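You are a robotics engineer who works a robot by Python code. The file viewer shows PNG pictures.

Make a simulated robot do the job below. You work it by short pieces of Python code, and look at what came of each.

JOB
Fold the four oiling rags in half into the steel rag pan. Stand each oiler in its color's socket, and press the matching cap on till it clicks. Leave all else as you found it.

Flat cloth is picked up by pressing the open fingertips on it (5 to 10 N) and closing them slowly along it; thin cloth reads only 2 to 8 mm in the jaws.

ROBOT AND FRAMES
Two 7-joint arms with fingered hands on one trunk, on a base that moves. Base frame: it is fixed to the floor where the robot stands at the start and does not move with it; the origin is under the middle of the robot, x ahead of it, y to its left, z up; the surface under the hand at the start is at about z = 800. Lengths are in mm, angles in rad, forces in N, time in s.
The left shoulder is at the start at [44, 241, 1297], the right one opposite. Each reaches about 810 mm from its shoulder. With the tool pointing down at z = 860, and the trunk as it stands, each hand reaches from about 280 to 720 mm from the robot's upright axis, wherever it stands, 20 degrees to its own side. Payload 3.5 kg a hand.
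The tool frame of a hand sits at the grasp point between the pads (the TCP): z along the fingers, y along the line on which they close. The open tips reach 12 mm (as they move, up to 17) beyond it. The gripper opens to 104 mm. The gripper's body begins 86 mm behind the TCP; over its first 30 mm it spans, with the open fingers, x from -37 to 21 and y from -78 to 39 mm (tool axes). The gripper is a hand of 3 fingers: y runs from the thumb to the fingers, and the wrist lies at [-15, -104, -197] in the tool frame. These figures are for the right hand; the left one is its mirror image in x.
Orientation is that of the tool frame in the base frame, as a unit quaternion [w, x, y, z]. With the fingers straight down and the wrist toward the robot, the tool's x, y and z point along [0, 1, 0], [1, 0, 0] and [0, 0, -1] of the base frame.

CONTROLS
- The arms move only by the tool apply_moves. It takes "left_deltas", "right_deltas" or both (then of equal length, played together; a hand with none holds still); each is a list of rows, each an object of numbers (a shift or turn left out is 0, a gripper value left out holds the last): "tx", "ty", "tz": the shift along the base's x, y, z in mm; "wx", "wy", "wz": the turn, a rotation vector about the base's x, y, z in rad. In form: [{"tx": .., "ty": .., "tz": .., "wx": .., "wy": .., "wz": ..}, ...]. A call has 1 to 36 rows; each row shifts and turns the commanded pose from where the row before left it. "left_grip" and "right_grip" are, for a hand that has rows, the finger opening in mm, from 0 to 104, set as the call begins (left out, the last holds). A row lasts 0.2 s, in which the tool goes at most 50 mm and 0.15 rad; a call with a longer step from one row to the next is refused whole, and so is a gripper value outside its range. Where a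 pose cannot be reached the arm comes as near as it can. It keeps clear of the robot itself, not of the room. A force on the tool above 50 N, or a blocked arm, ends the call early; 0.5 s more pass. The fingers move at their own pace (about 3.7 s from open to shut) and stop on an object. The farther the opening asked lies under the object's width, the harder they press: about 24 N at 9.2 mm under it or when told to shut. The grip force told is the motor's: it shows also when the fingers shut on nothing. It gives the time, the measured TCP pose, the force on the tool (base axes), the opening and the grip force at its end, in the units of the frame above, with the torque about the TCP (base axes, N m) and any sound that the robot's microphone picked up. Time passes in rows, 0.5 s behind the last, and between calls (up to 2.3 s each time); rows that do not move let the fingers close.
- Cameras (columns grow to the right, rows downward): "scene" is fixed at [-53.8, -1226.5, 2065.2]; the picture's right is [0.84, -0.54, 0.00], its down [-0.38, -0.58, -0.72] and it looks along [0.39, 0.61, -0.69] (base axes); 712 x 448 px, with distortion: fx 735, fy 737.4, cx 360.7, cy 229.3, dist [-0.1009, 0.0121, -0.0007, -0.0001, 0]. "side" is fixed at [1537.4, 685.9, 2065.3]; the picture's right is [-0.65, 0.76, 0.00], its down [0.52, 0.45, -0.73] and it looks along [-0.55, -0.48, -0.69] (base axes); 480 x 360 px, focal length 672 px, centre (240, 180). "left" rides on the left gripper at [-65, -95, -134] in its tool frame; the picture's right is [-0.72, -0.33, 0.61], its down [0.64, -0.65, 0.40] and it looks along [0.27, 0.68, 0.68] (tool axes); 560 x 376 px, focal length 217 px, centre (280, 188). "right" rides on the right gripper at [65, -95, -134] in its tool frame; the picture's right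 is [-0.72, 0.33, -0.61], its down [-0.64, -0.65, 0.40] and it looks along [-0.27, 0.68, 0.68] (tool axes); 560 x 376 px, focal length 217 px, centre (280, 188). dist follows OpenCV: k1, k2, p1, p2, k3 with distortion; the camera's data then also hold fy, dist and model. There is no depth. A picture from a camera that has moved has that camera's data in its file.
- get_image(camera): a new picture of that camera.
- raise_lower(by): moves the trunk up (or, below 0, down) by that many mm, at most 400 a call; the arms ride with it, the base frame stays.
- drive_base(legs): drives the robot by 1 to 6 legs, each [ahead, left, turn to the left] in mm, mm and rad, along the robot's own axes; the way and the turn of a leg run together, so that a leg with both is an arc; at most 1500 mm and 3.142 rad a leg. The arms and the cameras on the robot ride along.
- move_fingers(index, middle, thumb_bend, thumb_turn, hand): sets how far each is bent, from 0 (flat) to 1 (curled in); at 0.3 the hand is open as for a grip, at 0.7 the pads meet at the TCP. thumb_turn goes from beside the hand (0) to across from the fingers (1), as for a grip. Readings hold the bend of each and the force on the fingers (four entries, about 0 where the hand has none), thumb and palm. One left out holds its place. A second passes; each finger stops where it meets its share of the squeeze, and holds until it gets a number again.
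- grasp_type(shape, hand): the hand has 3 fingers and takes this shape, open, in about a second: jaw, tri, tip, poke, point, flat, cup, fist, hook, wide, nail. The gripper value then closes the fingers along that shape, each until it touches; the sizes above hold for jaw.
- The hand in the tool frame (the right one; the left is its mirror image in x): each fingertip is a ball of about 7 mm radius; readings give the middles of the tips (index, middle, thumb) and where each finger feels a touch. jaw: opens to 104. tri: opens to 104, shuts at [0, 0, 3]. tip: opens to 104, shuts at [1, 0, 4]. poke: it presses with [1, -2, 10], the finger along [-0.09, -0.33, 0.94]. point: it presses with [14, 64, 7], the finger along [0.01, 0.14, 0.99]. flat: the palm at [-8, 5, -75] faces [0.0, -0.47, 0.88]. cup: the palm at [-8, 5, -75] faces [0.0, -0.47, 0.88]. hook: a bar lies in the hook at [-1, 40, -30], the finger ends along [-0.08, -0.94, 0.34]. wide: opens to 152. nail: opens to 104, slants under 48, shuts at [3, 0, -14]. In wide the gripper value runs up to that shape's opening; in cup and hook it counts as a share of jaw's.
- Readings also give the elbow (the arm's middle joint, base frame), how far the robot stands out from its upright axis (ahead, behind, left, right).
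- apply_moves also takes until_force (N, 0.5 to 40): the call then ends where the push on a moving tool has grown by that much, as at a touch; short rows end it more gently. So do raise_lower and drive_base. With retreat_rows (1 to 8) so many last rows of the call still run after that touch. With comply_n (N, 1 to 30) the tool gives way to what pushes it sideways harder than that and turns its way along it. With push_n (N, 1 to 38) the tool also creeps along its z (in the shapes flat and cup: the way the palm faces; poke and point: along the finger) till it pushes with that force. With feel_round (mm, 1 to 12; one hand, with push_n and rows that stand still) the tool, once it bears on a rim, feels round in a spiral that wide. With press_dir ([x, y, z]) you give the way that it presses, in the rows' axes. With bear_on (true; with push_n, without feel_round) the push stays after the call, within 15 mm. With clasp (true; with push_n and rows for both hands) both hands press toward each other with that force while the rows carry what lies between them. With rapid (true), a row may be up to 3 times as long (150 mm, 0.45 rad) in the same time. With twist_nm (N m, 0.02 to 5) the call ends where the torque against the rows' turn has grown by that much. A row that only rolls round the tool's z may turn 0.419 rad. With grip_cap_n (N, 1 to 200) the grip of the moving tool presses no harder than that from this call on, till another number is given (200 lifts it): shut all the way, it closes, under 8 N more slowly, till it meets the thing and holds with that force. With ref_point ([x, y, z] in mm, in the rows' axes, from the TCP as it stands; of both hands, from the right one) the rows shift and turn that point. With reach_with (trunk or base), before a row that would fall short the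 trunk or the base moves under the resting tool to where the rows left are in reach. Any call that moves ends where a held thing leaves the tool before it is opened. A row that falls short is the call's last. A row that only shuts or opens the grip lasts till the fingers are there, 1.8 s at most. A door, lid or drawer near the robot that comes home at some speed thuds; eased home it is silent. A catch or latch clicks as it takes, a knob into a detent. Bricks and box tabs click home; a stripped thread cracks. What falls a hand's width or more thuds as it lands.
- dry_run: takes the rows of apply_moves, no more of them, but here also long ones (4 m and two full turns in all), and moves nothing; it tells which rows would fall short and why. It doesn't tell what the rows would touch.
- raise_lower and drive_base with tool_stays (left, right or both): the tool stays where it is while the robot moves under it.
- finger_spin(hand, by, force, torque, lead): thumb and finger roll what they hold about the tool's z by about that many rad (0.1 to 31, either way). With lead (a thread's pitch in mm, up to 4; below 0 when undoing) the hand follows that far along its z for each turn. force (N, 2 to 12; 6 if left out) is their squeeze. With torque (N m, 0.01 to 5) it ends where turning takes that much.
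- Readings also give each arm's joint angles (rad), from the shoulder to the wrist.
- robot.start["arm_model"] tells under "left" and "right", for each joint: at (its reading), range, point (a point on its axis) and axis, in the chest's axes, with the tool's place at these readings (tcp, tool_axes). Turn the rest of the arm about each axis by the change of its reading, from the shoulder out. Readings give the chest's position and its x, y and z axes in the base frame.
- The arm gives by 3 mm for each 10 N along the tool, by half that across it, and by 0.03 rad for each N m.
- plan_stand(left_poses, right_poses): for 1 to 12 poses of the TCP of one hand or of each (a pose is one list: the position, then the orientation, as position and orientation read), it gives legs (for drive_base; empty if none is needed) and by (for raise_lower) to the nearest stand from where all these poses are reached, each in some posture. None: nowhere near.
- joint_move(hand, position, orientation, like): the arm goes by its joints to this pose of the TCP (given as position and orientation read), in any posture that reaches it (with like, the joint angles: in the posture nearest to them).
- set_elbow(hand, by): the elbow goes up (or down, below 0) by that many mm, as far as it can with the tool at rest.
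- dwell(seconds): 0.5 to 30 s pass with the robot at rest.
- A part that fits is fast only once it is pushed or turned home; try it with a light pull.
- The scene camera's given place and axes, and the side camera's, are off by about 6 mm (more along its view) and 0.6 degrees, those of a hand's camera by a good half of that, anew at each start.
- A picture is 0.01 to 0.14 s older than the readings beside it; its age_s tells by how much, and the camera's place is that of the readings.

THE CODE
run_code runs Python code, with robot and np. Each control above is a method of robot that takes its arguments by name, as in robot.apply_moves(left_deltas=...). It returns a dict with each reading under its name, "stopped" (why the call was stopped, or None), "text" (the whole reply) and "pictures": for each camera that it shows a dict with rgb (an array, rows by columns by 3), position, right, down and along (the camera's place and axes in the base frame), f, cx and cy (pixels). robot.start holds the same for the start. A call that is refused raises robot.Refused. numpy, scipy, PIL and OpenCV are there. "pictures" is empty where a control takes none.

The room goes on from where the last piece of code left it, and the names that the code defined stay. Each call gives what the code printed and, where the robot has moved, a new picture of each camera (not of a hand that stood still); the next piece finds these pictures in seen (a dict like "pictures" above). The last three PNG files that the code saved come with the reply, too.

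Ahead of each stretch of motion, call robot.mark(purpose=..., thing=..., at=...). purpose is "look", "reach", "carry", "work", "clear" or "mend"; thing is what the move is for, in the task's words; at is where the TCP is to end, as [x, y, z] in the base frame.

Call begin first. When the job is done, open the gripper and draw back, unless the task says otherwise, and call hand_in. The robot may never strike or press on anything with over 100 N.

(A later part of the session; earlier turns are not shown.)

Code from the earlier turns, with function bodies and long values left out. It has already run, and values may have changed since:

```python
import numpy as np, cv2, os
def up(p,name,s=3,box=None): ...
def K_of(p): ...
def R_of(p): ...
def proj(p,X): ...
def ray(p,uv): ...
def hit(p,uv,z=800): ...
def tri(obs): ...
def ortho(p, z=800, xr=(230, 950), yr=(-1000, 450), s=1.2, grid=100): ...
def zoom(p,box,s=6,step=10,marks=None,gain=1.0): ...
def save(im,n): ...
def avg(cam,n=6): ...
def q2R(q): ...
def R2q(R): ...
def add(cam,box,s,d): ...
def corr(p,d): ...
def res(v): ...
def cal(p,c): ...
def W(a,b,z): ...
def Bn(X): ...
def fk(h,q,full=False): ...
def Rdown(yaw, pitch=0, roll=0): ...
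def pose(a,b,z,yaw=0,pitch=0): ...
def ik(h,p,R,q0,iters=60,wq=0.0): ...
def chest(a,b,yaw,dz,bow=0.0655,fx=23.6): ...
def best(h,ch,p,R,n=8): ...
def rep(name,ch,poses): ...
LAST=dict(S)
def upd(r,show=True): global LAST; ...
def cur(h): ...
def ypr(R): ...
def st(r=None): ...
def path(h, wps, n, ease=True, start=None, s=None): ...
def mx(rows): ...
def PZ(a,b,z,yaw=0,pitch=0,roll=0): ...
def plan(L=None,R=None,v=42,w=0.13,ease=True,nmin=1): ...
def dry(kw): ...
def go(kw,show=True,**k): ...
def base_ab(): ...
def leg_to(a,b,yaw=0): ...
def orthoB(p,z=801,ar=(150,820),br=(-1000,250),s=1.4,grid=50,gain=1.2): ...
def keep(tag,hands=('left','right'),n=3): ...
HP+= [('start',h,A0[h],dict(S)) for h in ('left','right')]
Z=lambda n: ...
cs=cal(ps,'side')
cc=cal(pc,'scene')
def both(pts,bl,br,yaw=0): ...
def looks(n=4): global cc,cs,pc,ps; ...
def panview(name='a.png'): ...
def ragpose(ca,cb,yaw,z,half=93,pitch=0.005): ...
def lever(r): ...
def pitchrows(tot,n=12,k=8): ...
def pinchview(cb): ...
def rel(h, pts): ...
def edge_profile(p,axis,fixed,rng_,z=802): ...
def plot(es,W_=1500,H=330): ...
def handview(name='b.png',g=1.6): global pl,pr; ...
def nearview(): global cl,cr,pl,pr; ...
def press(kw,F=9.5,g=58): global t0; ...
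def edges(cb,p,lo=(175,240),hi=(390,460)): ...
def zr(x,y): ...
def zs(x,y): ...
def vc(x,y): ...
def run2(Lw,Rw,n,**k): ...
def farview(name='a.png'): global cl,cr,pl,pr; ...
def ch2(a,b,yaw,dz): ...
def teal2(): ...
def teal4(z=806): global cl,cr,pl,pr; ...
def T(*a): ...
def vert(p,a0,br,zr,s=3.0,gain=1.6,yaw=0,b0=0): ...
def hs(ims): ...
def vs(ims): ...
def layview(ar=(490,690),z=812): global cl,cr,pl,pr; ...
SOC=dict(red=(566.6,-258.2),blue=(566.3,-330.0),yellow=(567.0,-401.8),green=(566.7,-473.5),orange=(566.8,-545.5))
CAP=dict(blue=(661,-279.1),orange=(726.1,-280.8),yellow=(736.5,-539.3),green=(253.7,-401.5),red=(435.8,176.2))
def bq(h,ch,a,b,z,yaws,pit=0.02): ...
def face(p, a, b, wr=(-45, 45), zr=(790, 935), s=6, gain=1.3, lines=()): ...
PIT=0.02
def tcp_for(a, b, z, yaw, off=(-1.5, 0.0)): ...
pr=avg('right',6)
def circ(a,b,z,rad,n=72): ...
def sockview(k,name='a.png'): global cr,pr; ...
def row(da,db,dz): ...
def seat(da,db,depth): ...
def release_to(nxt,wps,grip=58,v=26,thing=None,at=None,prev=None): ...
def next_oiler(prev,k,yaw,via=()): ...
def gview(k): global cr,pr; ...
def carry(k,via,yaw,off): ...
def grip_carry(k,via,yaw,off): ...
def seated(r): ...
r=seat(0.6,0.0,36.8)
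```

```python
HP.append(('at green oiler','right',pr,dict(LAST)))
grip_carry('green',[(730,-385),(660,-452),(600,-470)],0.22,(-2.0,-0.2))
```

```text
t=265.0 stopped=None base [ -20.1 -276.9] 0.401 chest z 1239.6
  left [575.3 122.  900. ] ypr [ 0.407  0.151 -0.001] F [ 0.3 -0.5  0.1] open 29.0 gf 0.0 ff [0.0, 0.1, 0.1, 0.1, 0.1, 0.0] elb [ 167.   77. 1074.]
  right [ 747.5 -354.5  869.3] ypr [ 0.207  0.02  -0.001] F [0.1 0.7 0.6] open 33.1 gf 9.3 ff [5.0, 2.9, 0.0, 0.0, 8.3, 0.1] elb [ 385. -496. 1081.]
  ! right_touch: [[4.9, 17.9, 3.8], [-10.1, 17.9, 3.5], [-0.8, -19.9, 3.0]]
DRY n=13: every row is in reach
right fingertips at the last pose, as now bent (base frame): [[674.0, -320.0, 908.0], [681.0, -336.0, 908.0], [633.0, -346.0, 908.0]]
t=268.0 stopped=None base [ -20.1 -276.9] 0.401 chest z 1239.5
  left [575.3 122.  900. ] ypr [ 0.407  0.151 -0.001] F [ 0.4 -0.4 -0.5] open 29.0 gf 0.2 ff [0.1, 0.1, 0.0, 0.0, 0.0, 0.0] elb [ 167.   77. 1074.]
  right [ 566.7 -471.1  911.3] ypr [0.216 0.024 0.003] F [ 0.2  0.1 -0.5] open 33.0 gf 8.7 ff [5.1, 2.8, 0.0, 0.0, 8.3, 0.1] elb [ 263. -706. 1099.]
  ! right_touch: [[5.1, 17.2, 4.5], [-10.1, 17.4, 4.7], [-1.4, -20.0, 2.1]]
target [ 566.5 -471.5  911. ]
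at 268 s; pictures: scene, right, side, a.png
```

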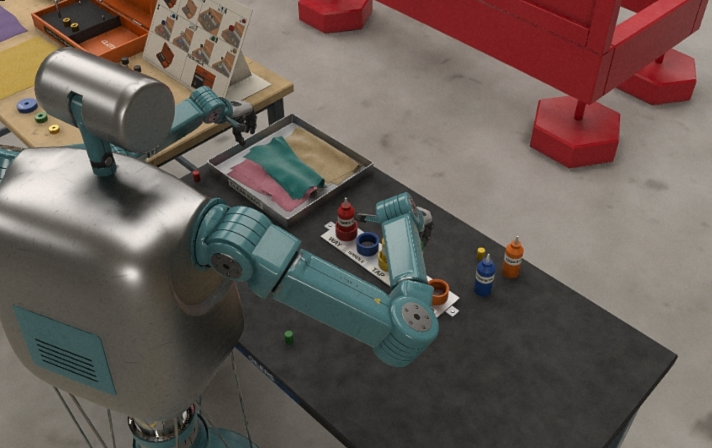

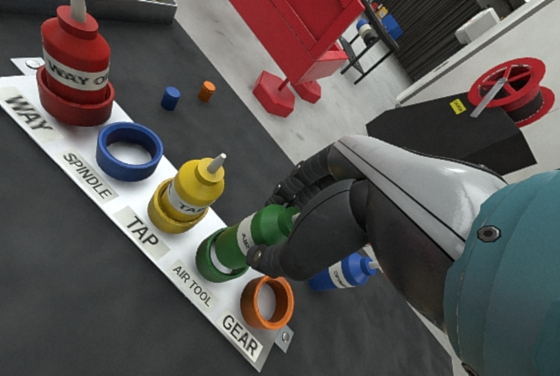

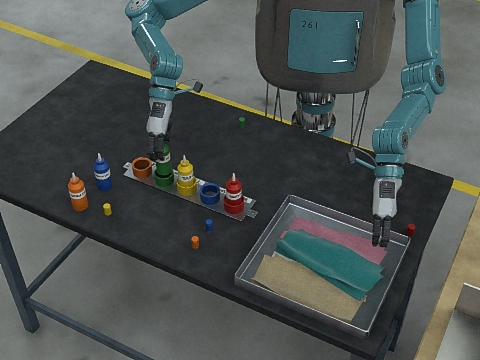

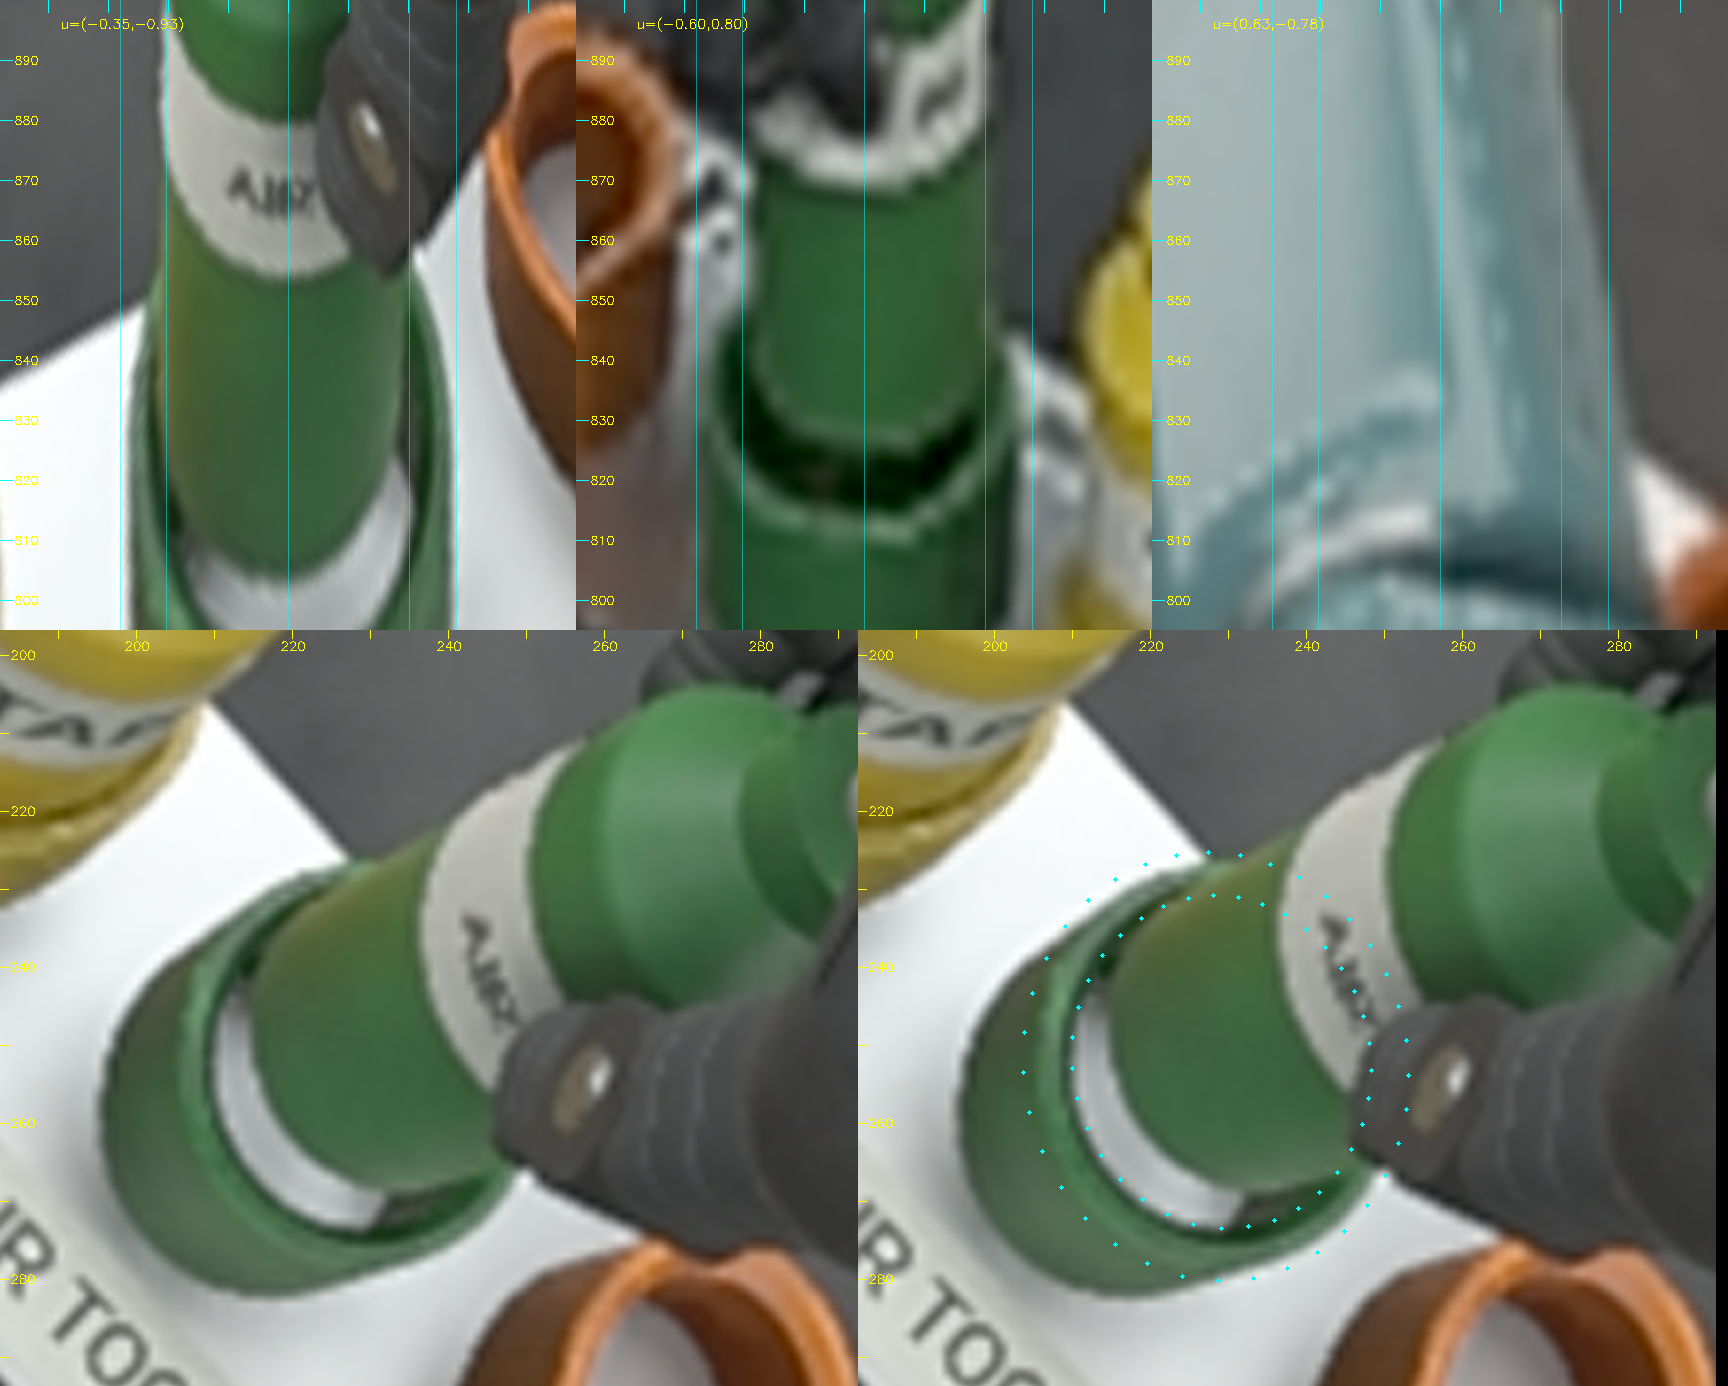

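```python
HP.append(('over green socket','right',pr,dict(LAST)))
r=seat(0.0,-1.8,36.8)
if seated(r): next_oiler('green','blue',0.22)
else: sockview('green')
```

```text
t=271.2 stopped=stopped in row 13 (right hand): the force on the tool changed by as much as was asked; the commanded pose now lies on the row's line, as far along as the tool got base [ -20.1 -276.9] 0.401 chest z 1239.5
  left [575.2 122.1 900.1] ypr [ 0.407  0.151 -0.001] F [ 0.7 -0.5 -0.6] open 29.0 gf 0.1 ff [0.0, 0.0, 0.0, 0.1, 0.0, 0.0] elb [ 167.   77. 1074.]
  right [ 566.4 -472.2  875.5] ypr [0.214 0.022 0.002] F [-0.1  0.8  1.7] open 31.9 gf 8.8 ff [4.8, 3.6, 0.1, 0.0, 8.2, 0.0] elb [ 256. -699. 1082.]
  ! right_touch: [[4.2, 17.6, 3.8], [-10.2, 17.6, 3.9], [-0.9, -19.9, 2.7]]
seated 875.5
DRY n=15: every row is in reach
right fingertips at the last pose, as now bent (base frame): [[804.0, -425.0, 866.0], [812.0, -440.0, 866.0], [741.0, -462.0, 866.0]]
t=276.7 stopped=None base [ -20.1 -276.9] 0.401 chest z 1239.5
  left [575.3 122.  900.1] ypr [ 0.407  0.151 -0.001] F [ 0.6 -0.5 -0.7] open 29.0 gf 0.0 ff [0.0, 0.1, 0.0, 0.1, 0.0, 0.1] elb [ 167.   77. 1074.]
  right [ 658.  -604.8  869.4] ypr [ 0.216  0.017 -0.001] F [0.2 0.3 0.6] open 58.2 gf 0.1 ff [0.0, 0.0, 0.0, 0.1, 0.0, 0.0] elb [ 283. -695. 1099.]
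target [ 658.7 -604.5  869.5]
at 277 s; pictures: scene, right, side, a.png
```

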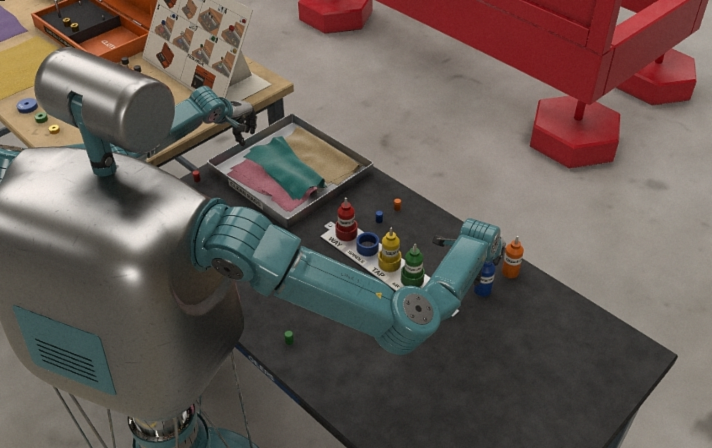

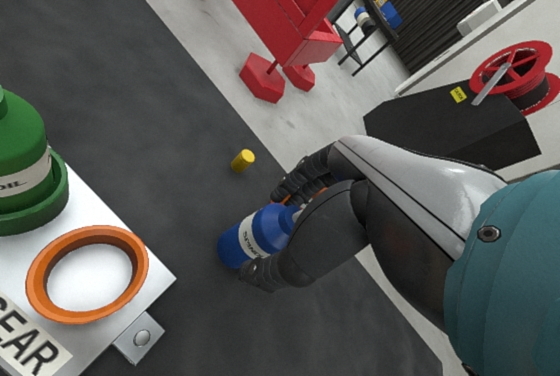

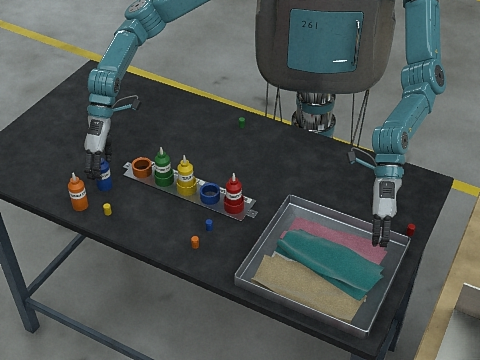

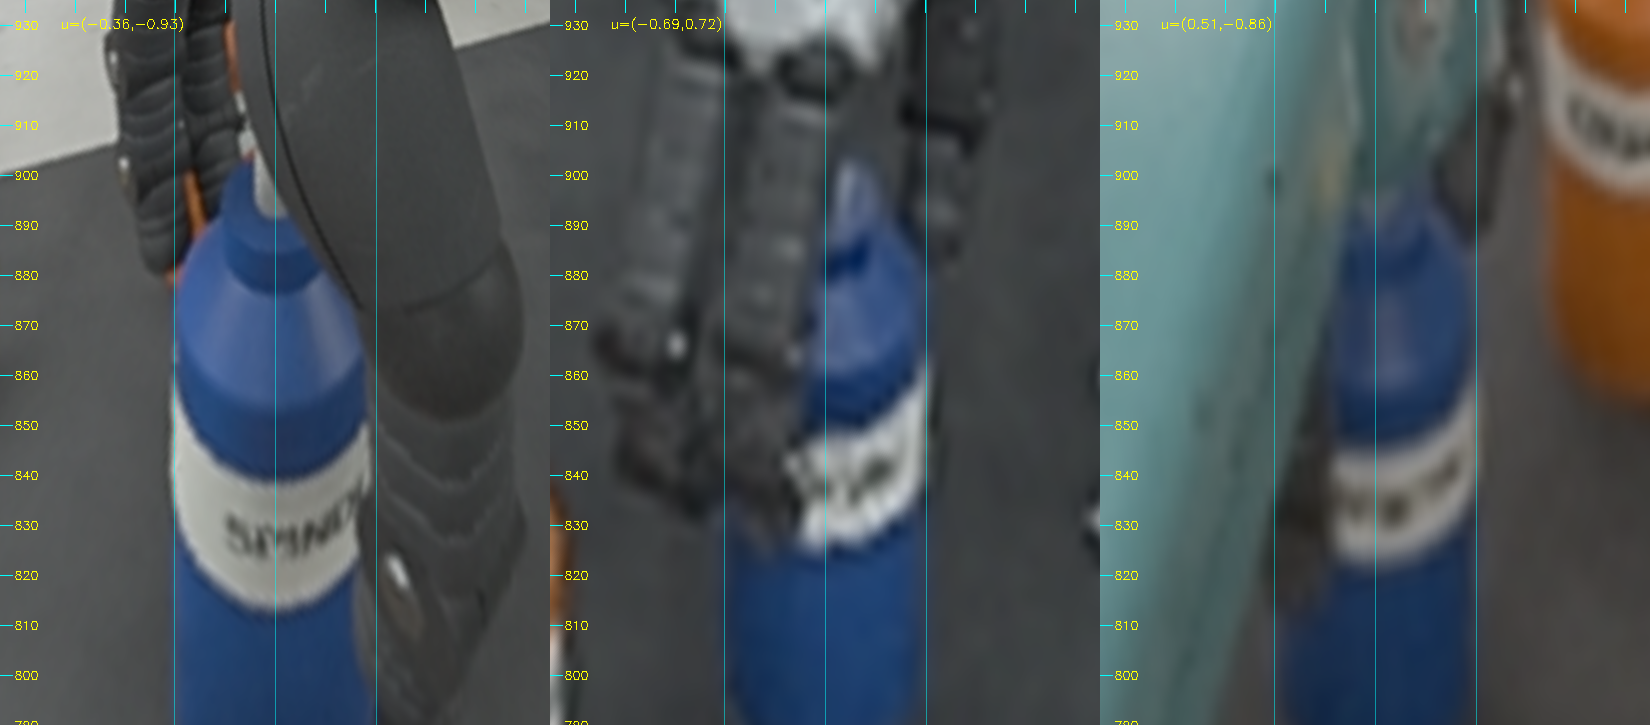

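```python
HP.append(('at blue oiler','right',pr,dict(LAST)))
grip_carry('blue',[(657,-575),(655,-400),(630,-340),(592,-328)],0.22,(-1.8,0.3))
```

```text
t=279.0 stopped=None base [ -20.1 -276.9] 0.401 chest z 1239.5
  left [575.3 122.  900. ] ypr [ 0.407  0.151 -0.001] F [ 0.8 -0.4 -0.5] open 29.0 gf 0.1 ff [0.0, 0.1, 0.1, 0.0, 0.0, 0.1] elb [ 167.   77. 1074.]
  right [ 658.  -604.8  869.2] ypr [ 0.216  0.017 -0.001] F [0.3 0.5 0.7] open 32.5 gf 6.4 ff [3.7, 2.2, 0.0, 0.0, 5.6, 0.0] elb [ 283. -694. 1099.]
  ! right_touch: [[3.9, 16.5, 4.3], [-9.4, 17.1, 3.7], [-0.6, -21.7, 2.7]]
DRY n=18: every row is in reach
right fingertips at the last pose, as now bent (base frame): [[640.0, -182.0, 908.0], [648.0, -197.0, 908.0], [599.0, -208.0, 908.0]]
t=283.1 stopped=None base [ -20.1 -276.9] 0.401 chest z 1239.2
  left [575.4 122.1 900. ] ypr [ 0.407  0.151 -0.001] F [ 0.6 -0.5 -0.3] open 29.0 gf 0.1 ff [0.1, 0.1, 0.0, 0.1, 0.0, 0.0] elb [ 167.   77. 1073.]
  right [ 565.8 -328.3  910.8] ypr [ 0.223  0.02  -0.002] F [ 0.2  0.6 -0.5] open 32.8 gf 8.8 ff [4.7, 2.8, 0.0, 0.0, 7.6, 0.0] elb [ 316. -593. 1033.]
  ! right_touch: [[3.9, 16.3, 3.5], [-9.9, 17.0, 4.2], [-1.6, -20.3, 3.3]]
target [ 565.6 -328.3  911. ]
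at 283 s; pictures: scene, right, side, a.png
```

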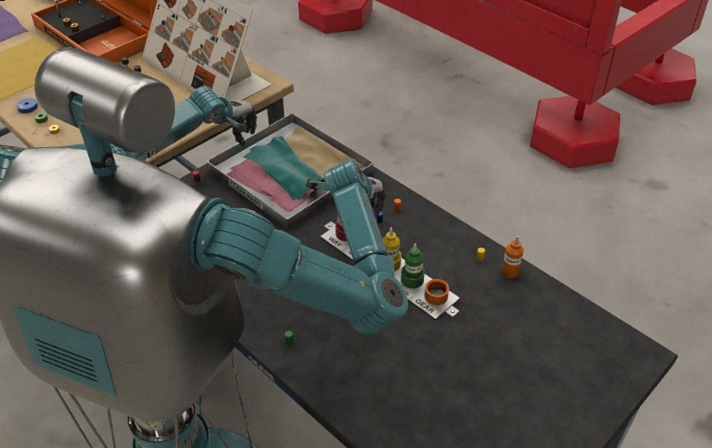

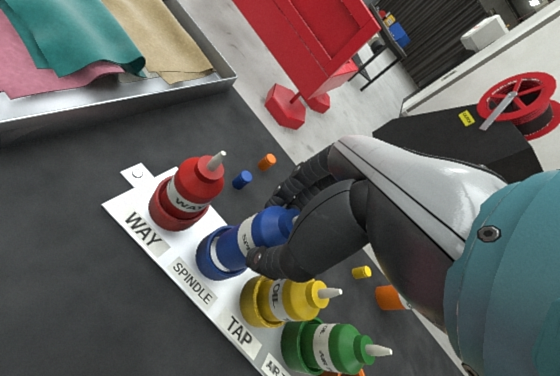

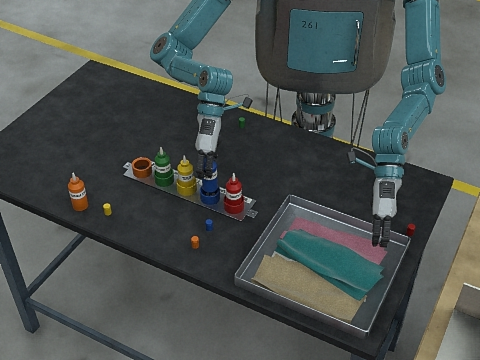

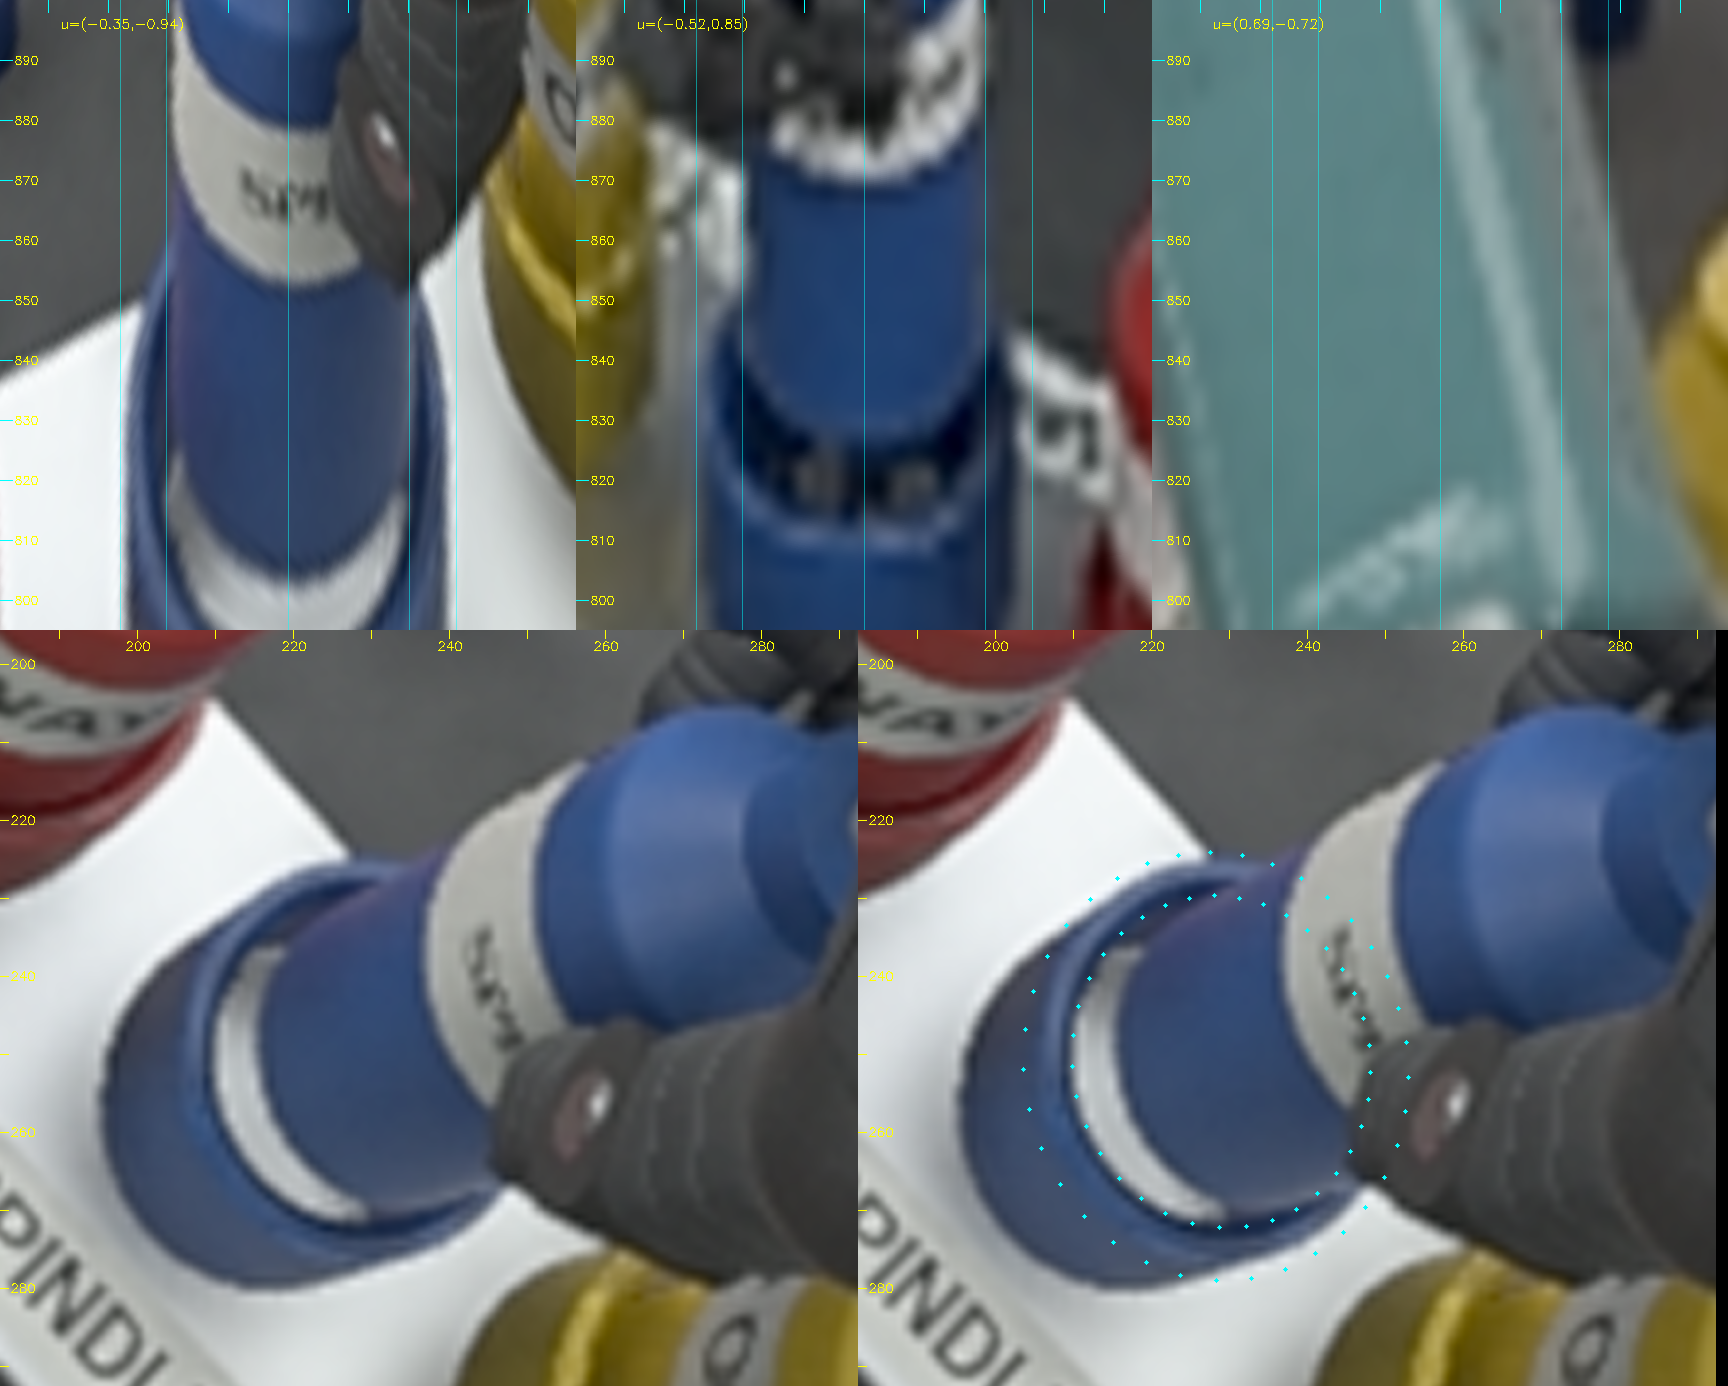

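```python
HP.append(('over blue socket','right',pr,dict(LAST)))
r=seat(1.2,0.2,36.3)
if seated(r): next_oiler('blue','orange',0.05)
else: sockview('blue')
```

```text
t=286.4 stopped=stopped in row 12 (right hand): the force on the tool changed by as much as was asked; the commanded pose now lies on the row's line, as far along as the tool got base [ -20.1 -276.9] 0.401 chest z 1239.2
  left [575.2 122.  900.1] ypr [ 0.407  0.151 -0.001] F [ 0.7 -0.6 -0.4] open 29.0 gf 0.2 ff [0.0, 0.0, 0.0, 0.1, 0.0, 0.0] elb [ 167.   77. 1073.]
  right [ 567.2 -327.7  874.5] ypr [ 0.223  0.02  -0.002] F [0.  0.2 1.4] open 32.8 gf 8.9 ff [4.9, 3.0, 0.1, 0.1, 7.7, 0.0] elb [ 306. -591. 1022.]
  ! right_touch: [[3.5, 17.3, 4.1], [-10.0, 16.5, 4.1], [-1.8, -20.0, 2.0]]
seated 874.5
DRY n=23: every row is in reach
right fingertips at the last pose, as now bent (base frame): [[898.0, -423.0, 866.0], [904.0, -439.0, 866.0], [830.0, -448.0, 866.0]]
t=293.4 stopped=None base [ -20.1 -276.9] 0.401 chest z 1239.2
  left [575.3 122.  900.1] ypr [ 0.407  0.151 -0.001] F [ 0.6 -0.7 -0.5] open 29.0 gf 0.0 ff [0.0, 0.0, 0.0, 0.0, 0.0, 0.0] elb [ 167.   77. 1073.]
  right [ 749.  -616.9  869.8] ypr [0.051 0.026 0.002] F [-0.4  0.2  0.9] open 57.1 gf 0.0 ff [0.0, 0.1, 0.1, 0.0, 0.0, 0.0] elb [ 365. -602. 1101.]
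target [ 748.5 -617.5  869.5]
at 293 s; pictures: scene, right, side, a.png
```

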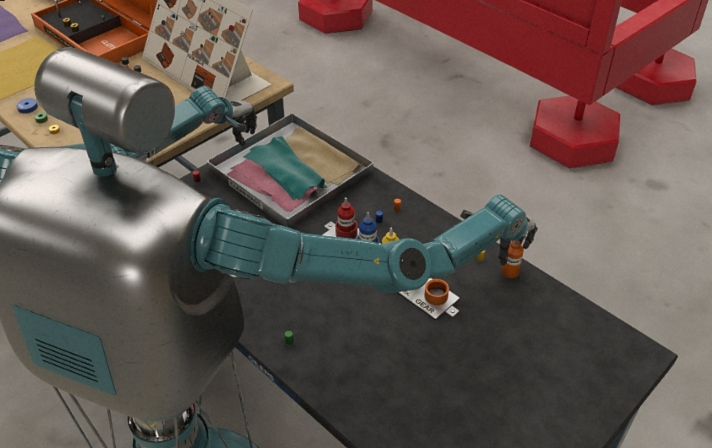

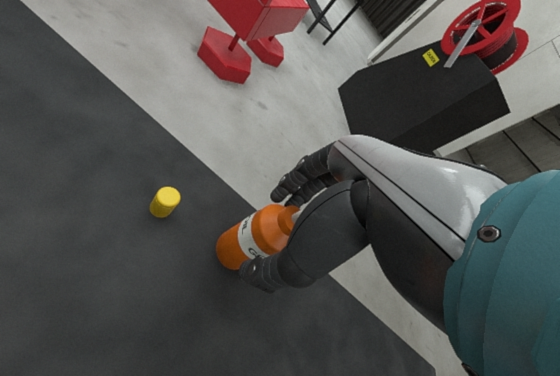

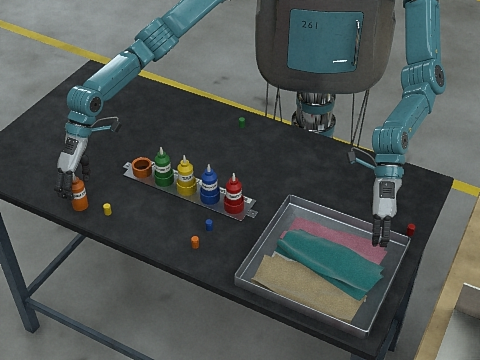

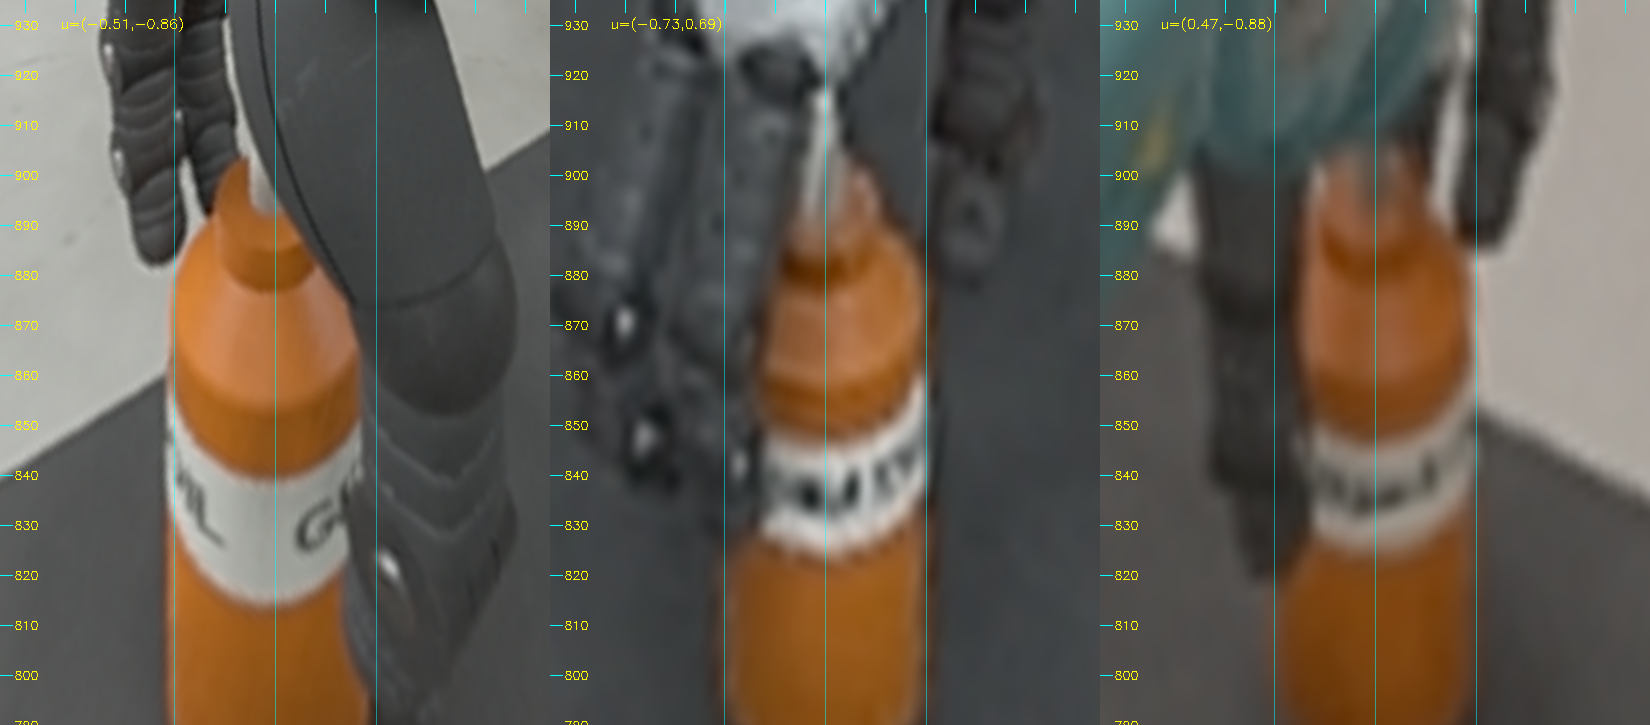

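```python
HP.append(('at orange oiler','right',pr,dict(LAST)))
grip_carry('orange',[(725,-605),(650,-565),(597,-547)],0.15,(-1.8,0.0))
```

```text
t=295.7 stopped=None base [ -20.1 -276.9] 0.401 chest z 1239.2
  left [575.3 122.  900.1] ypr [ 0.407  0.151 -0.001] F [ 0.9 -0.6 -0.5] open 29.0 gf 0.0 ff [0.1, 0.0, 0.0, 0.0, 0.0, 0.1] elb [ 167.   77. 1073.]
  right [ 748.9 -616.9  869.4] ypr [0.051 0.026 0.002] F [-0.7  0.5  0.7] open 31.4 gf 8.8 ff [4.7, 3.7, 0.0, 0.0, 8.2, 0.0] elb [ 365. -602. 1101.]
  ! right_touch: [[3.4, 17.4, 3.9], [-10.2, 18.3, 3.9], [-0.2, -20.9, 2.9]]
DRY n=12: every row is in reach
right fingertips at the last pose, as now bent (base frame): [[689.0, -393.0, 908.0], [697.0, -408.0, 908.0], [647.0, -414.0, 908.0]]
t=298.7 stopped=None base [ -20.1 -276.9] 0.401 chest z 1239.6
  left [575.4 122.  900. ] ypr [ 0.407  0.151 -0.001] F [ 0.5 -0.8 -0.3] open 29.0 gf 0.3 ff [0.1, 0.0, 0.0, 0.0, 0.0, 0.1] elb [ 167.   77. 1074.]
  right [ 566.4 -543.6  911.4] ypr [0.147 0.019 0.001] F [ 0.6  0.3 -0.4] open 31.3 gf 9.2 ff [4.8, 3.5, 0.0, 0.1, 8.2, 0.1] elb [ 231. -732. 1118.]
  ! right_touch: [[3.4, 16.8, 4.0], [-10.6, 17.5, 3.6], [0.2, -21.6, 3.3]]
target [ 566.5 -543.7  911. ]
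at 299 s; pictures: scene, right, side, a.png
```

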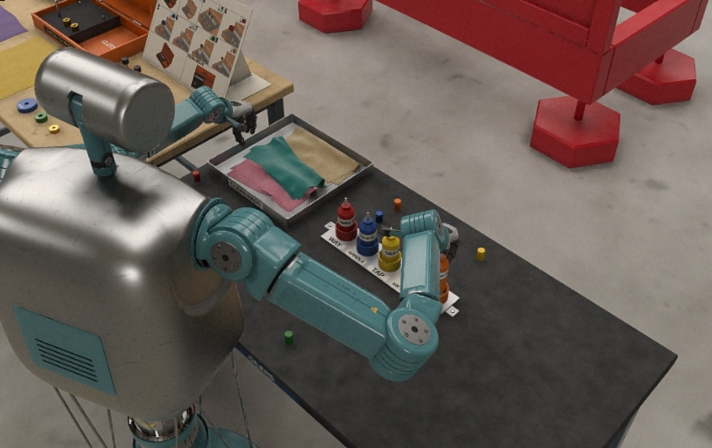

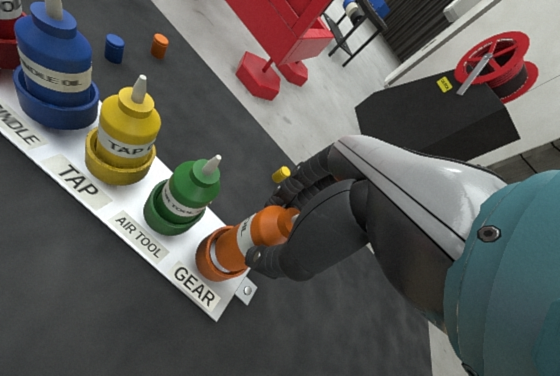

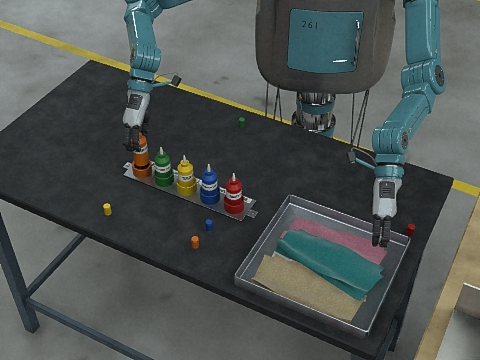

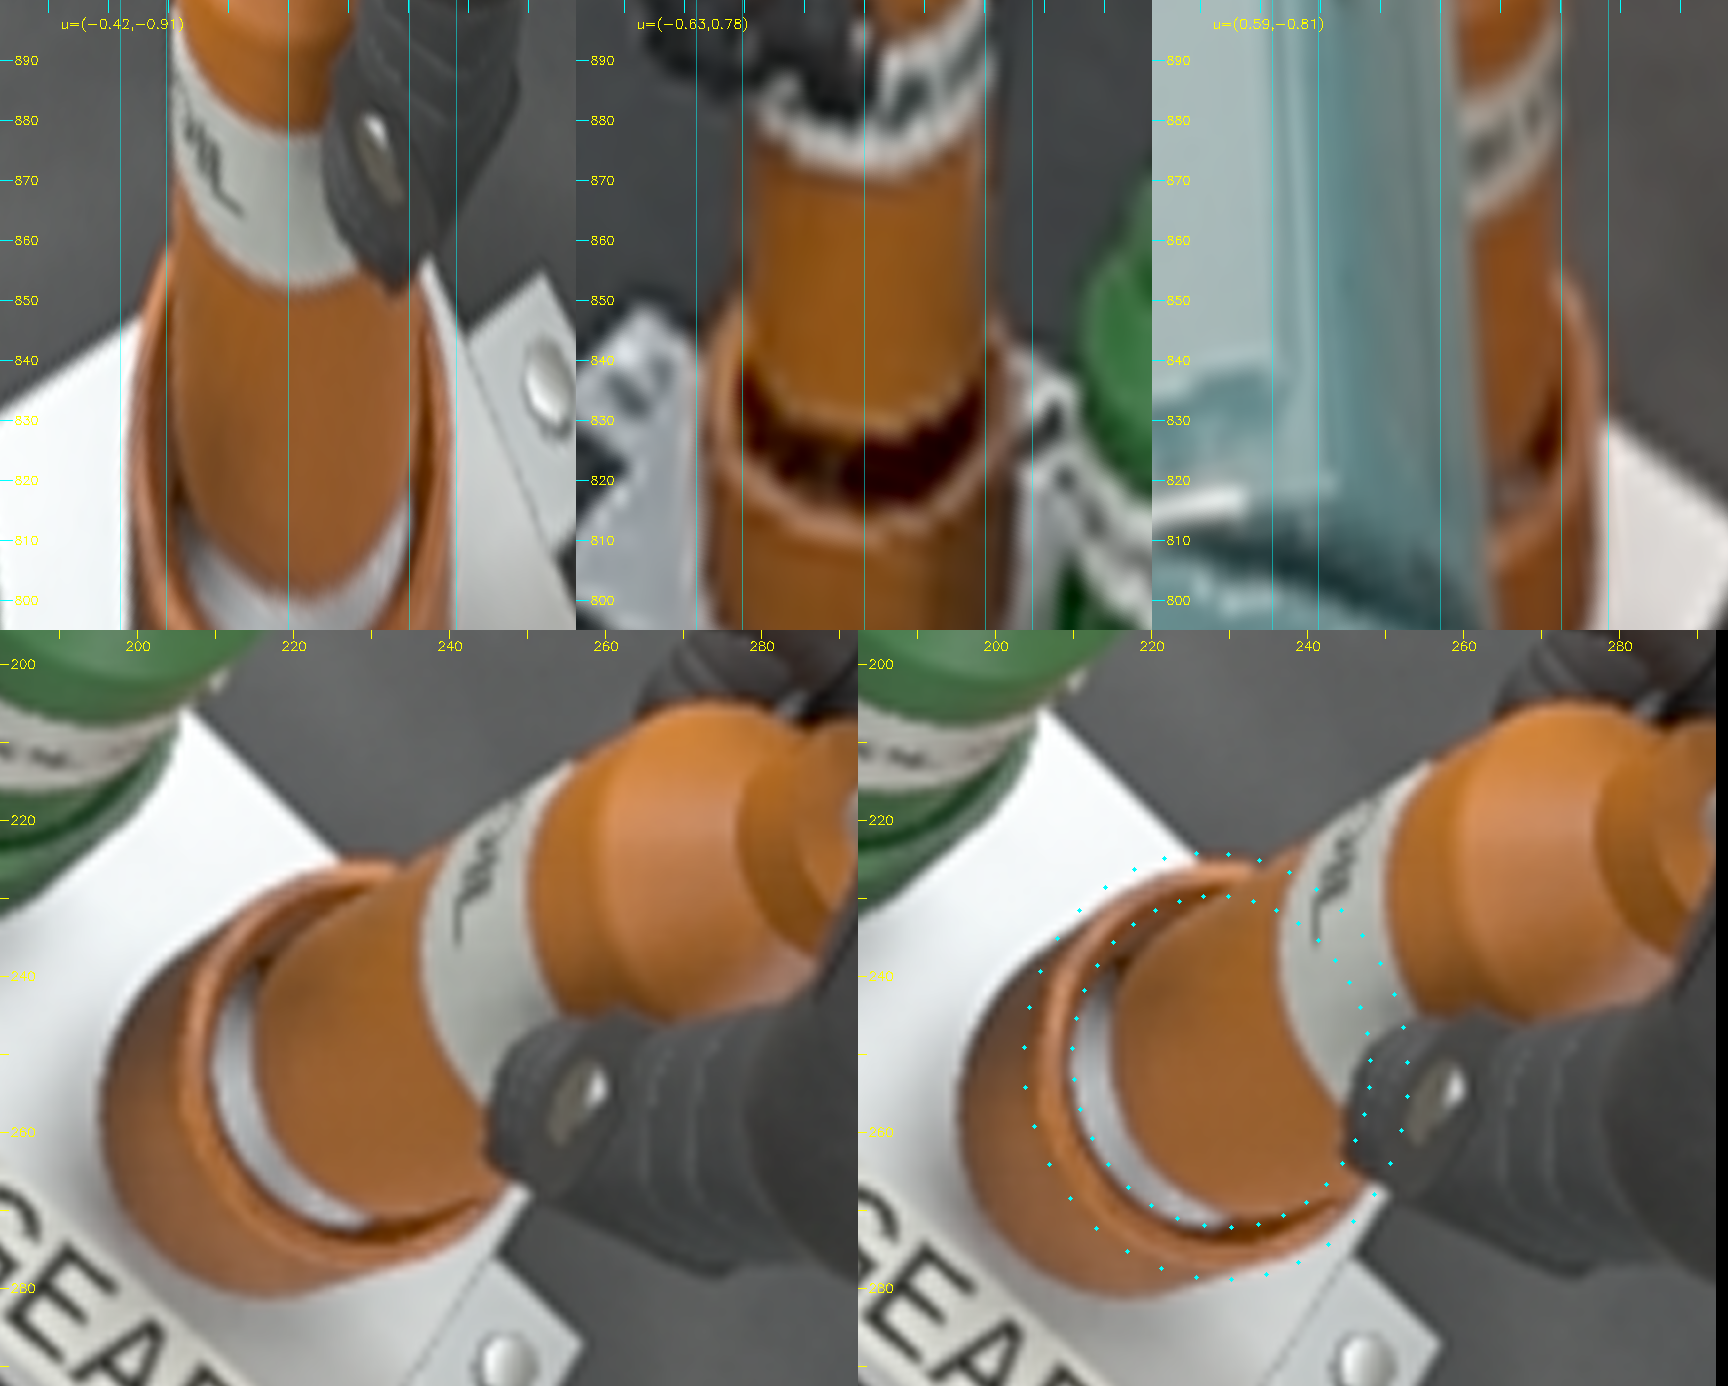

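```python
HP.append(('over orange socket','right',pr,dict(LAST)))
r=seat(1.5,0.4,36.8); seated(r)
pr=avg('right',8); HP.append(('in orange socket','right',pr,dict(LAST))); looks(8)
pics=[(t,cal(p,'right')) for t,h,p,_ in HP[-7:]]
print([t for t,_ in pics])
def topview(p,a,b,z,half=16,s=7,rad=None,gain=1.2):
    im=orthoB(p,z=z,ar=(a-half,a+half),br=(b-half,b+half),s=s,grid=0,gain=gain)
    c=int(half*s); cv2.line(im,(c-6,c),(c+6,c),(0,255,255),1); cv2.line(im,(c,c-6),(c,c+6),(0,255,255),1)
    if rad:
        for t in np.linspace(0,2*np.pi,16,endpoint=False): cv2.circle(im,(int(round(c+rad*s*np.cos(t))),int(round(c+rad*s*np.sin(t)))),1,(0,255,255),-1)
    return im
rows=[]
for k in ('yellow','blue','orange'):
    rows.append(hs([topview(p,*CAP[k],827,rad=8.7) for t,p in pics]))
save(vs(rows),'a.png')
```

```text
t=301.9 stopped=stopped in row 13 (right hand): the force on the tool changed by as much as was asked; the commanded pose now lies on the row's line, as far along as the tool got base [ -20.1 -276.9] 0.401 chest z 1239.6
  left [575.2 122.  900. ] ypr [ 0.407  0.151 -0.001] F [ 0.5 -0.3 -0.4] open 29.0 gf 0.1 ff [0.0, 0.0, 0.1, 0.0, 0.1, 0.0] elb [ 167.   77. 1074.]
  right [ 568.8 -543.1  875.3] ypr [0.148 0.019 0.001] F [0.2 0.3 1.4] open 31.8 gf 8.8 ff [4.6, 3.5, 0.0, 0.0, 8.4, 0.0] elb [ 228. -723. 1098.]
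  ! right_touch: [[4.0, 16.7, 4.2], [-9.7, 16.8, 4.4], [-1.4, -20.2, 3.6]]
seated 875.3
['at green oiler', 'over green socket', 'at blue oiler', 'over blue socket', 'at orange oiler', 'over orange socket', 'in orange socket']
at 302 s; pictures: scene, right, side, a.png
```

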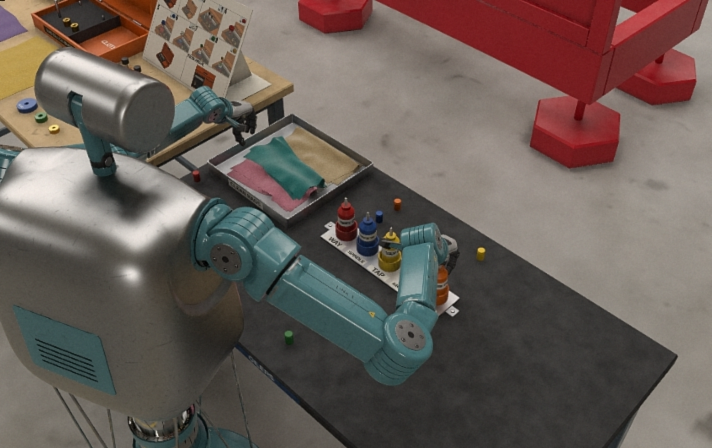

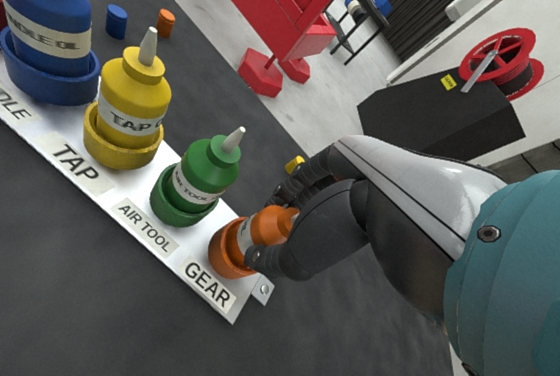

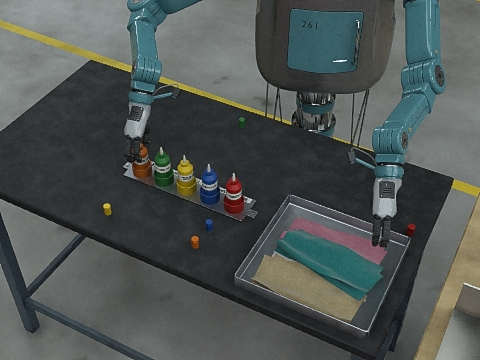

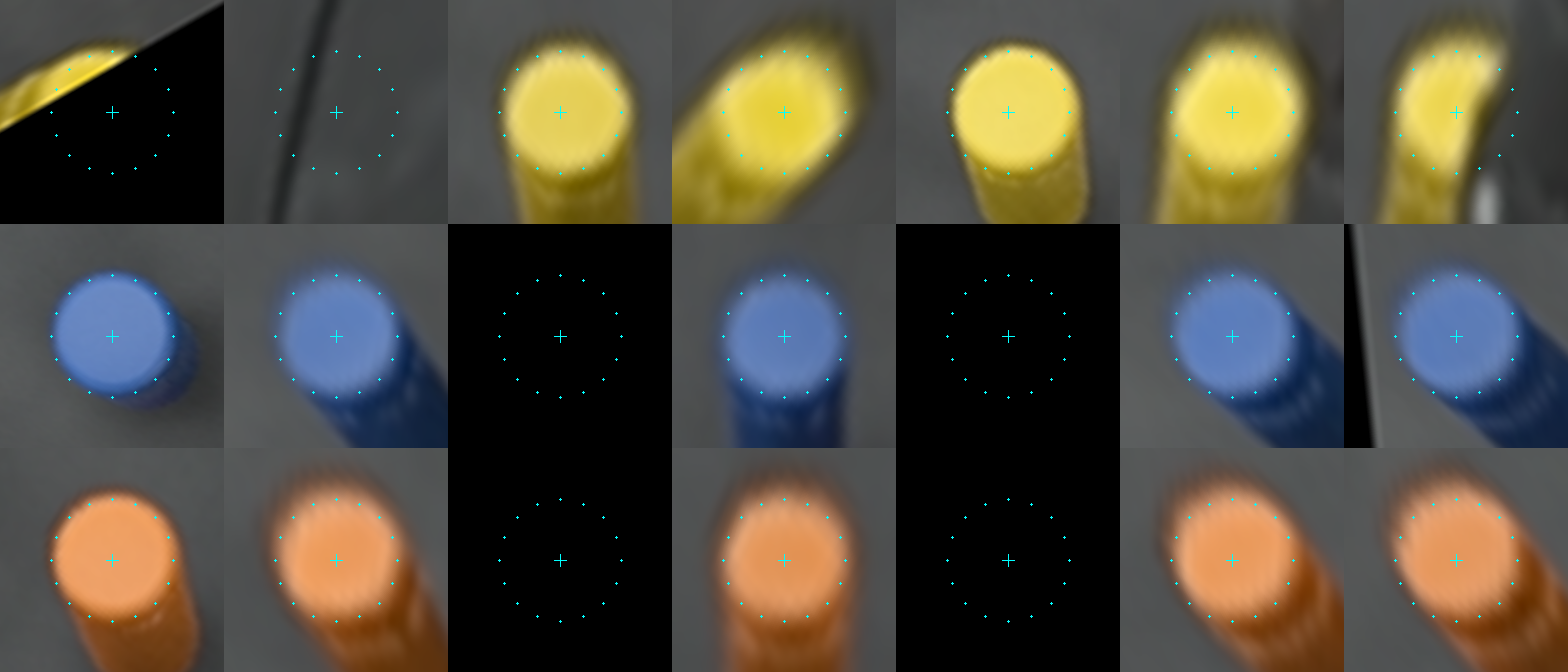

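```python
CAP.update(yellow=(737.2,-540.3),blue=(661.3,-279.1),orange=(726.8,-280.9))
use=[pics[i] for i in (1,3,5,6)]+[('side',cs),('scene',cc)]
rows=[]
for k in ('red','blue','yellow','green'):
    rows.append(hs([topview(p,*SOC[k],900,half=18,s=7.5,rad=11) for t,p in use]))
save(vs(rows),'a.png')
rows=[]
for k in ('red','blue','yellow','green'):
    rows.append(hs([topview(p,*SOC[k],923,half=10,s=13.5,rad=2) for t,p in use]))
save(vs(rows),'b.png')
```

```text
at 302 s; pictures: a.png, b.png
```

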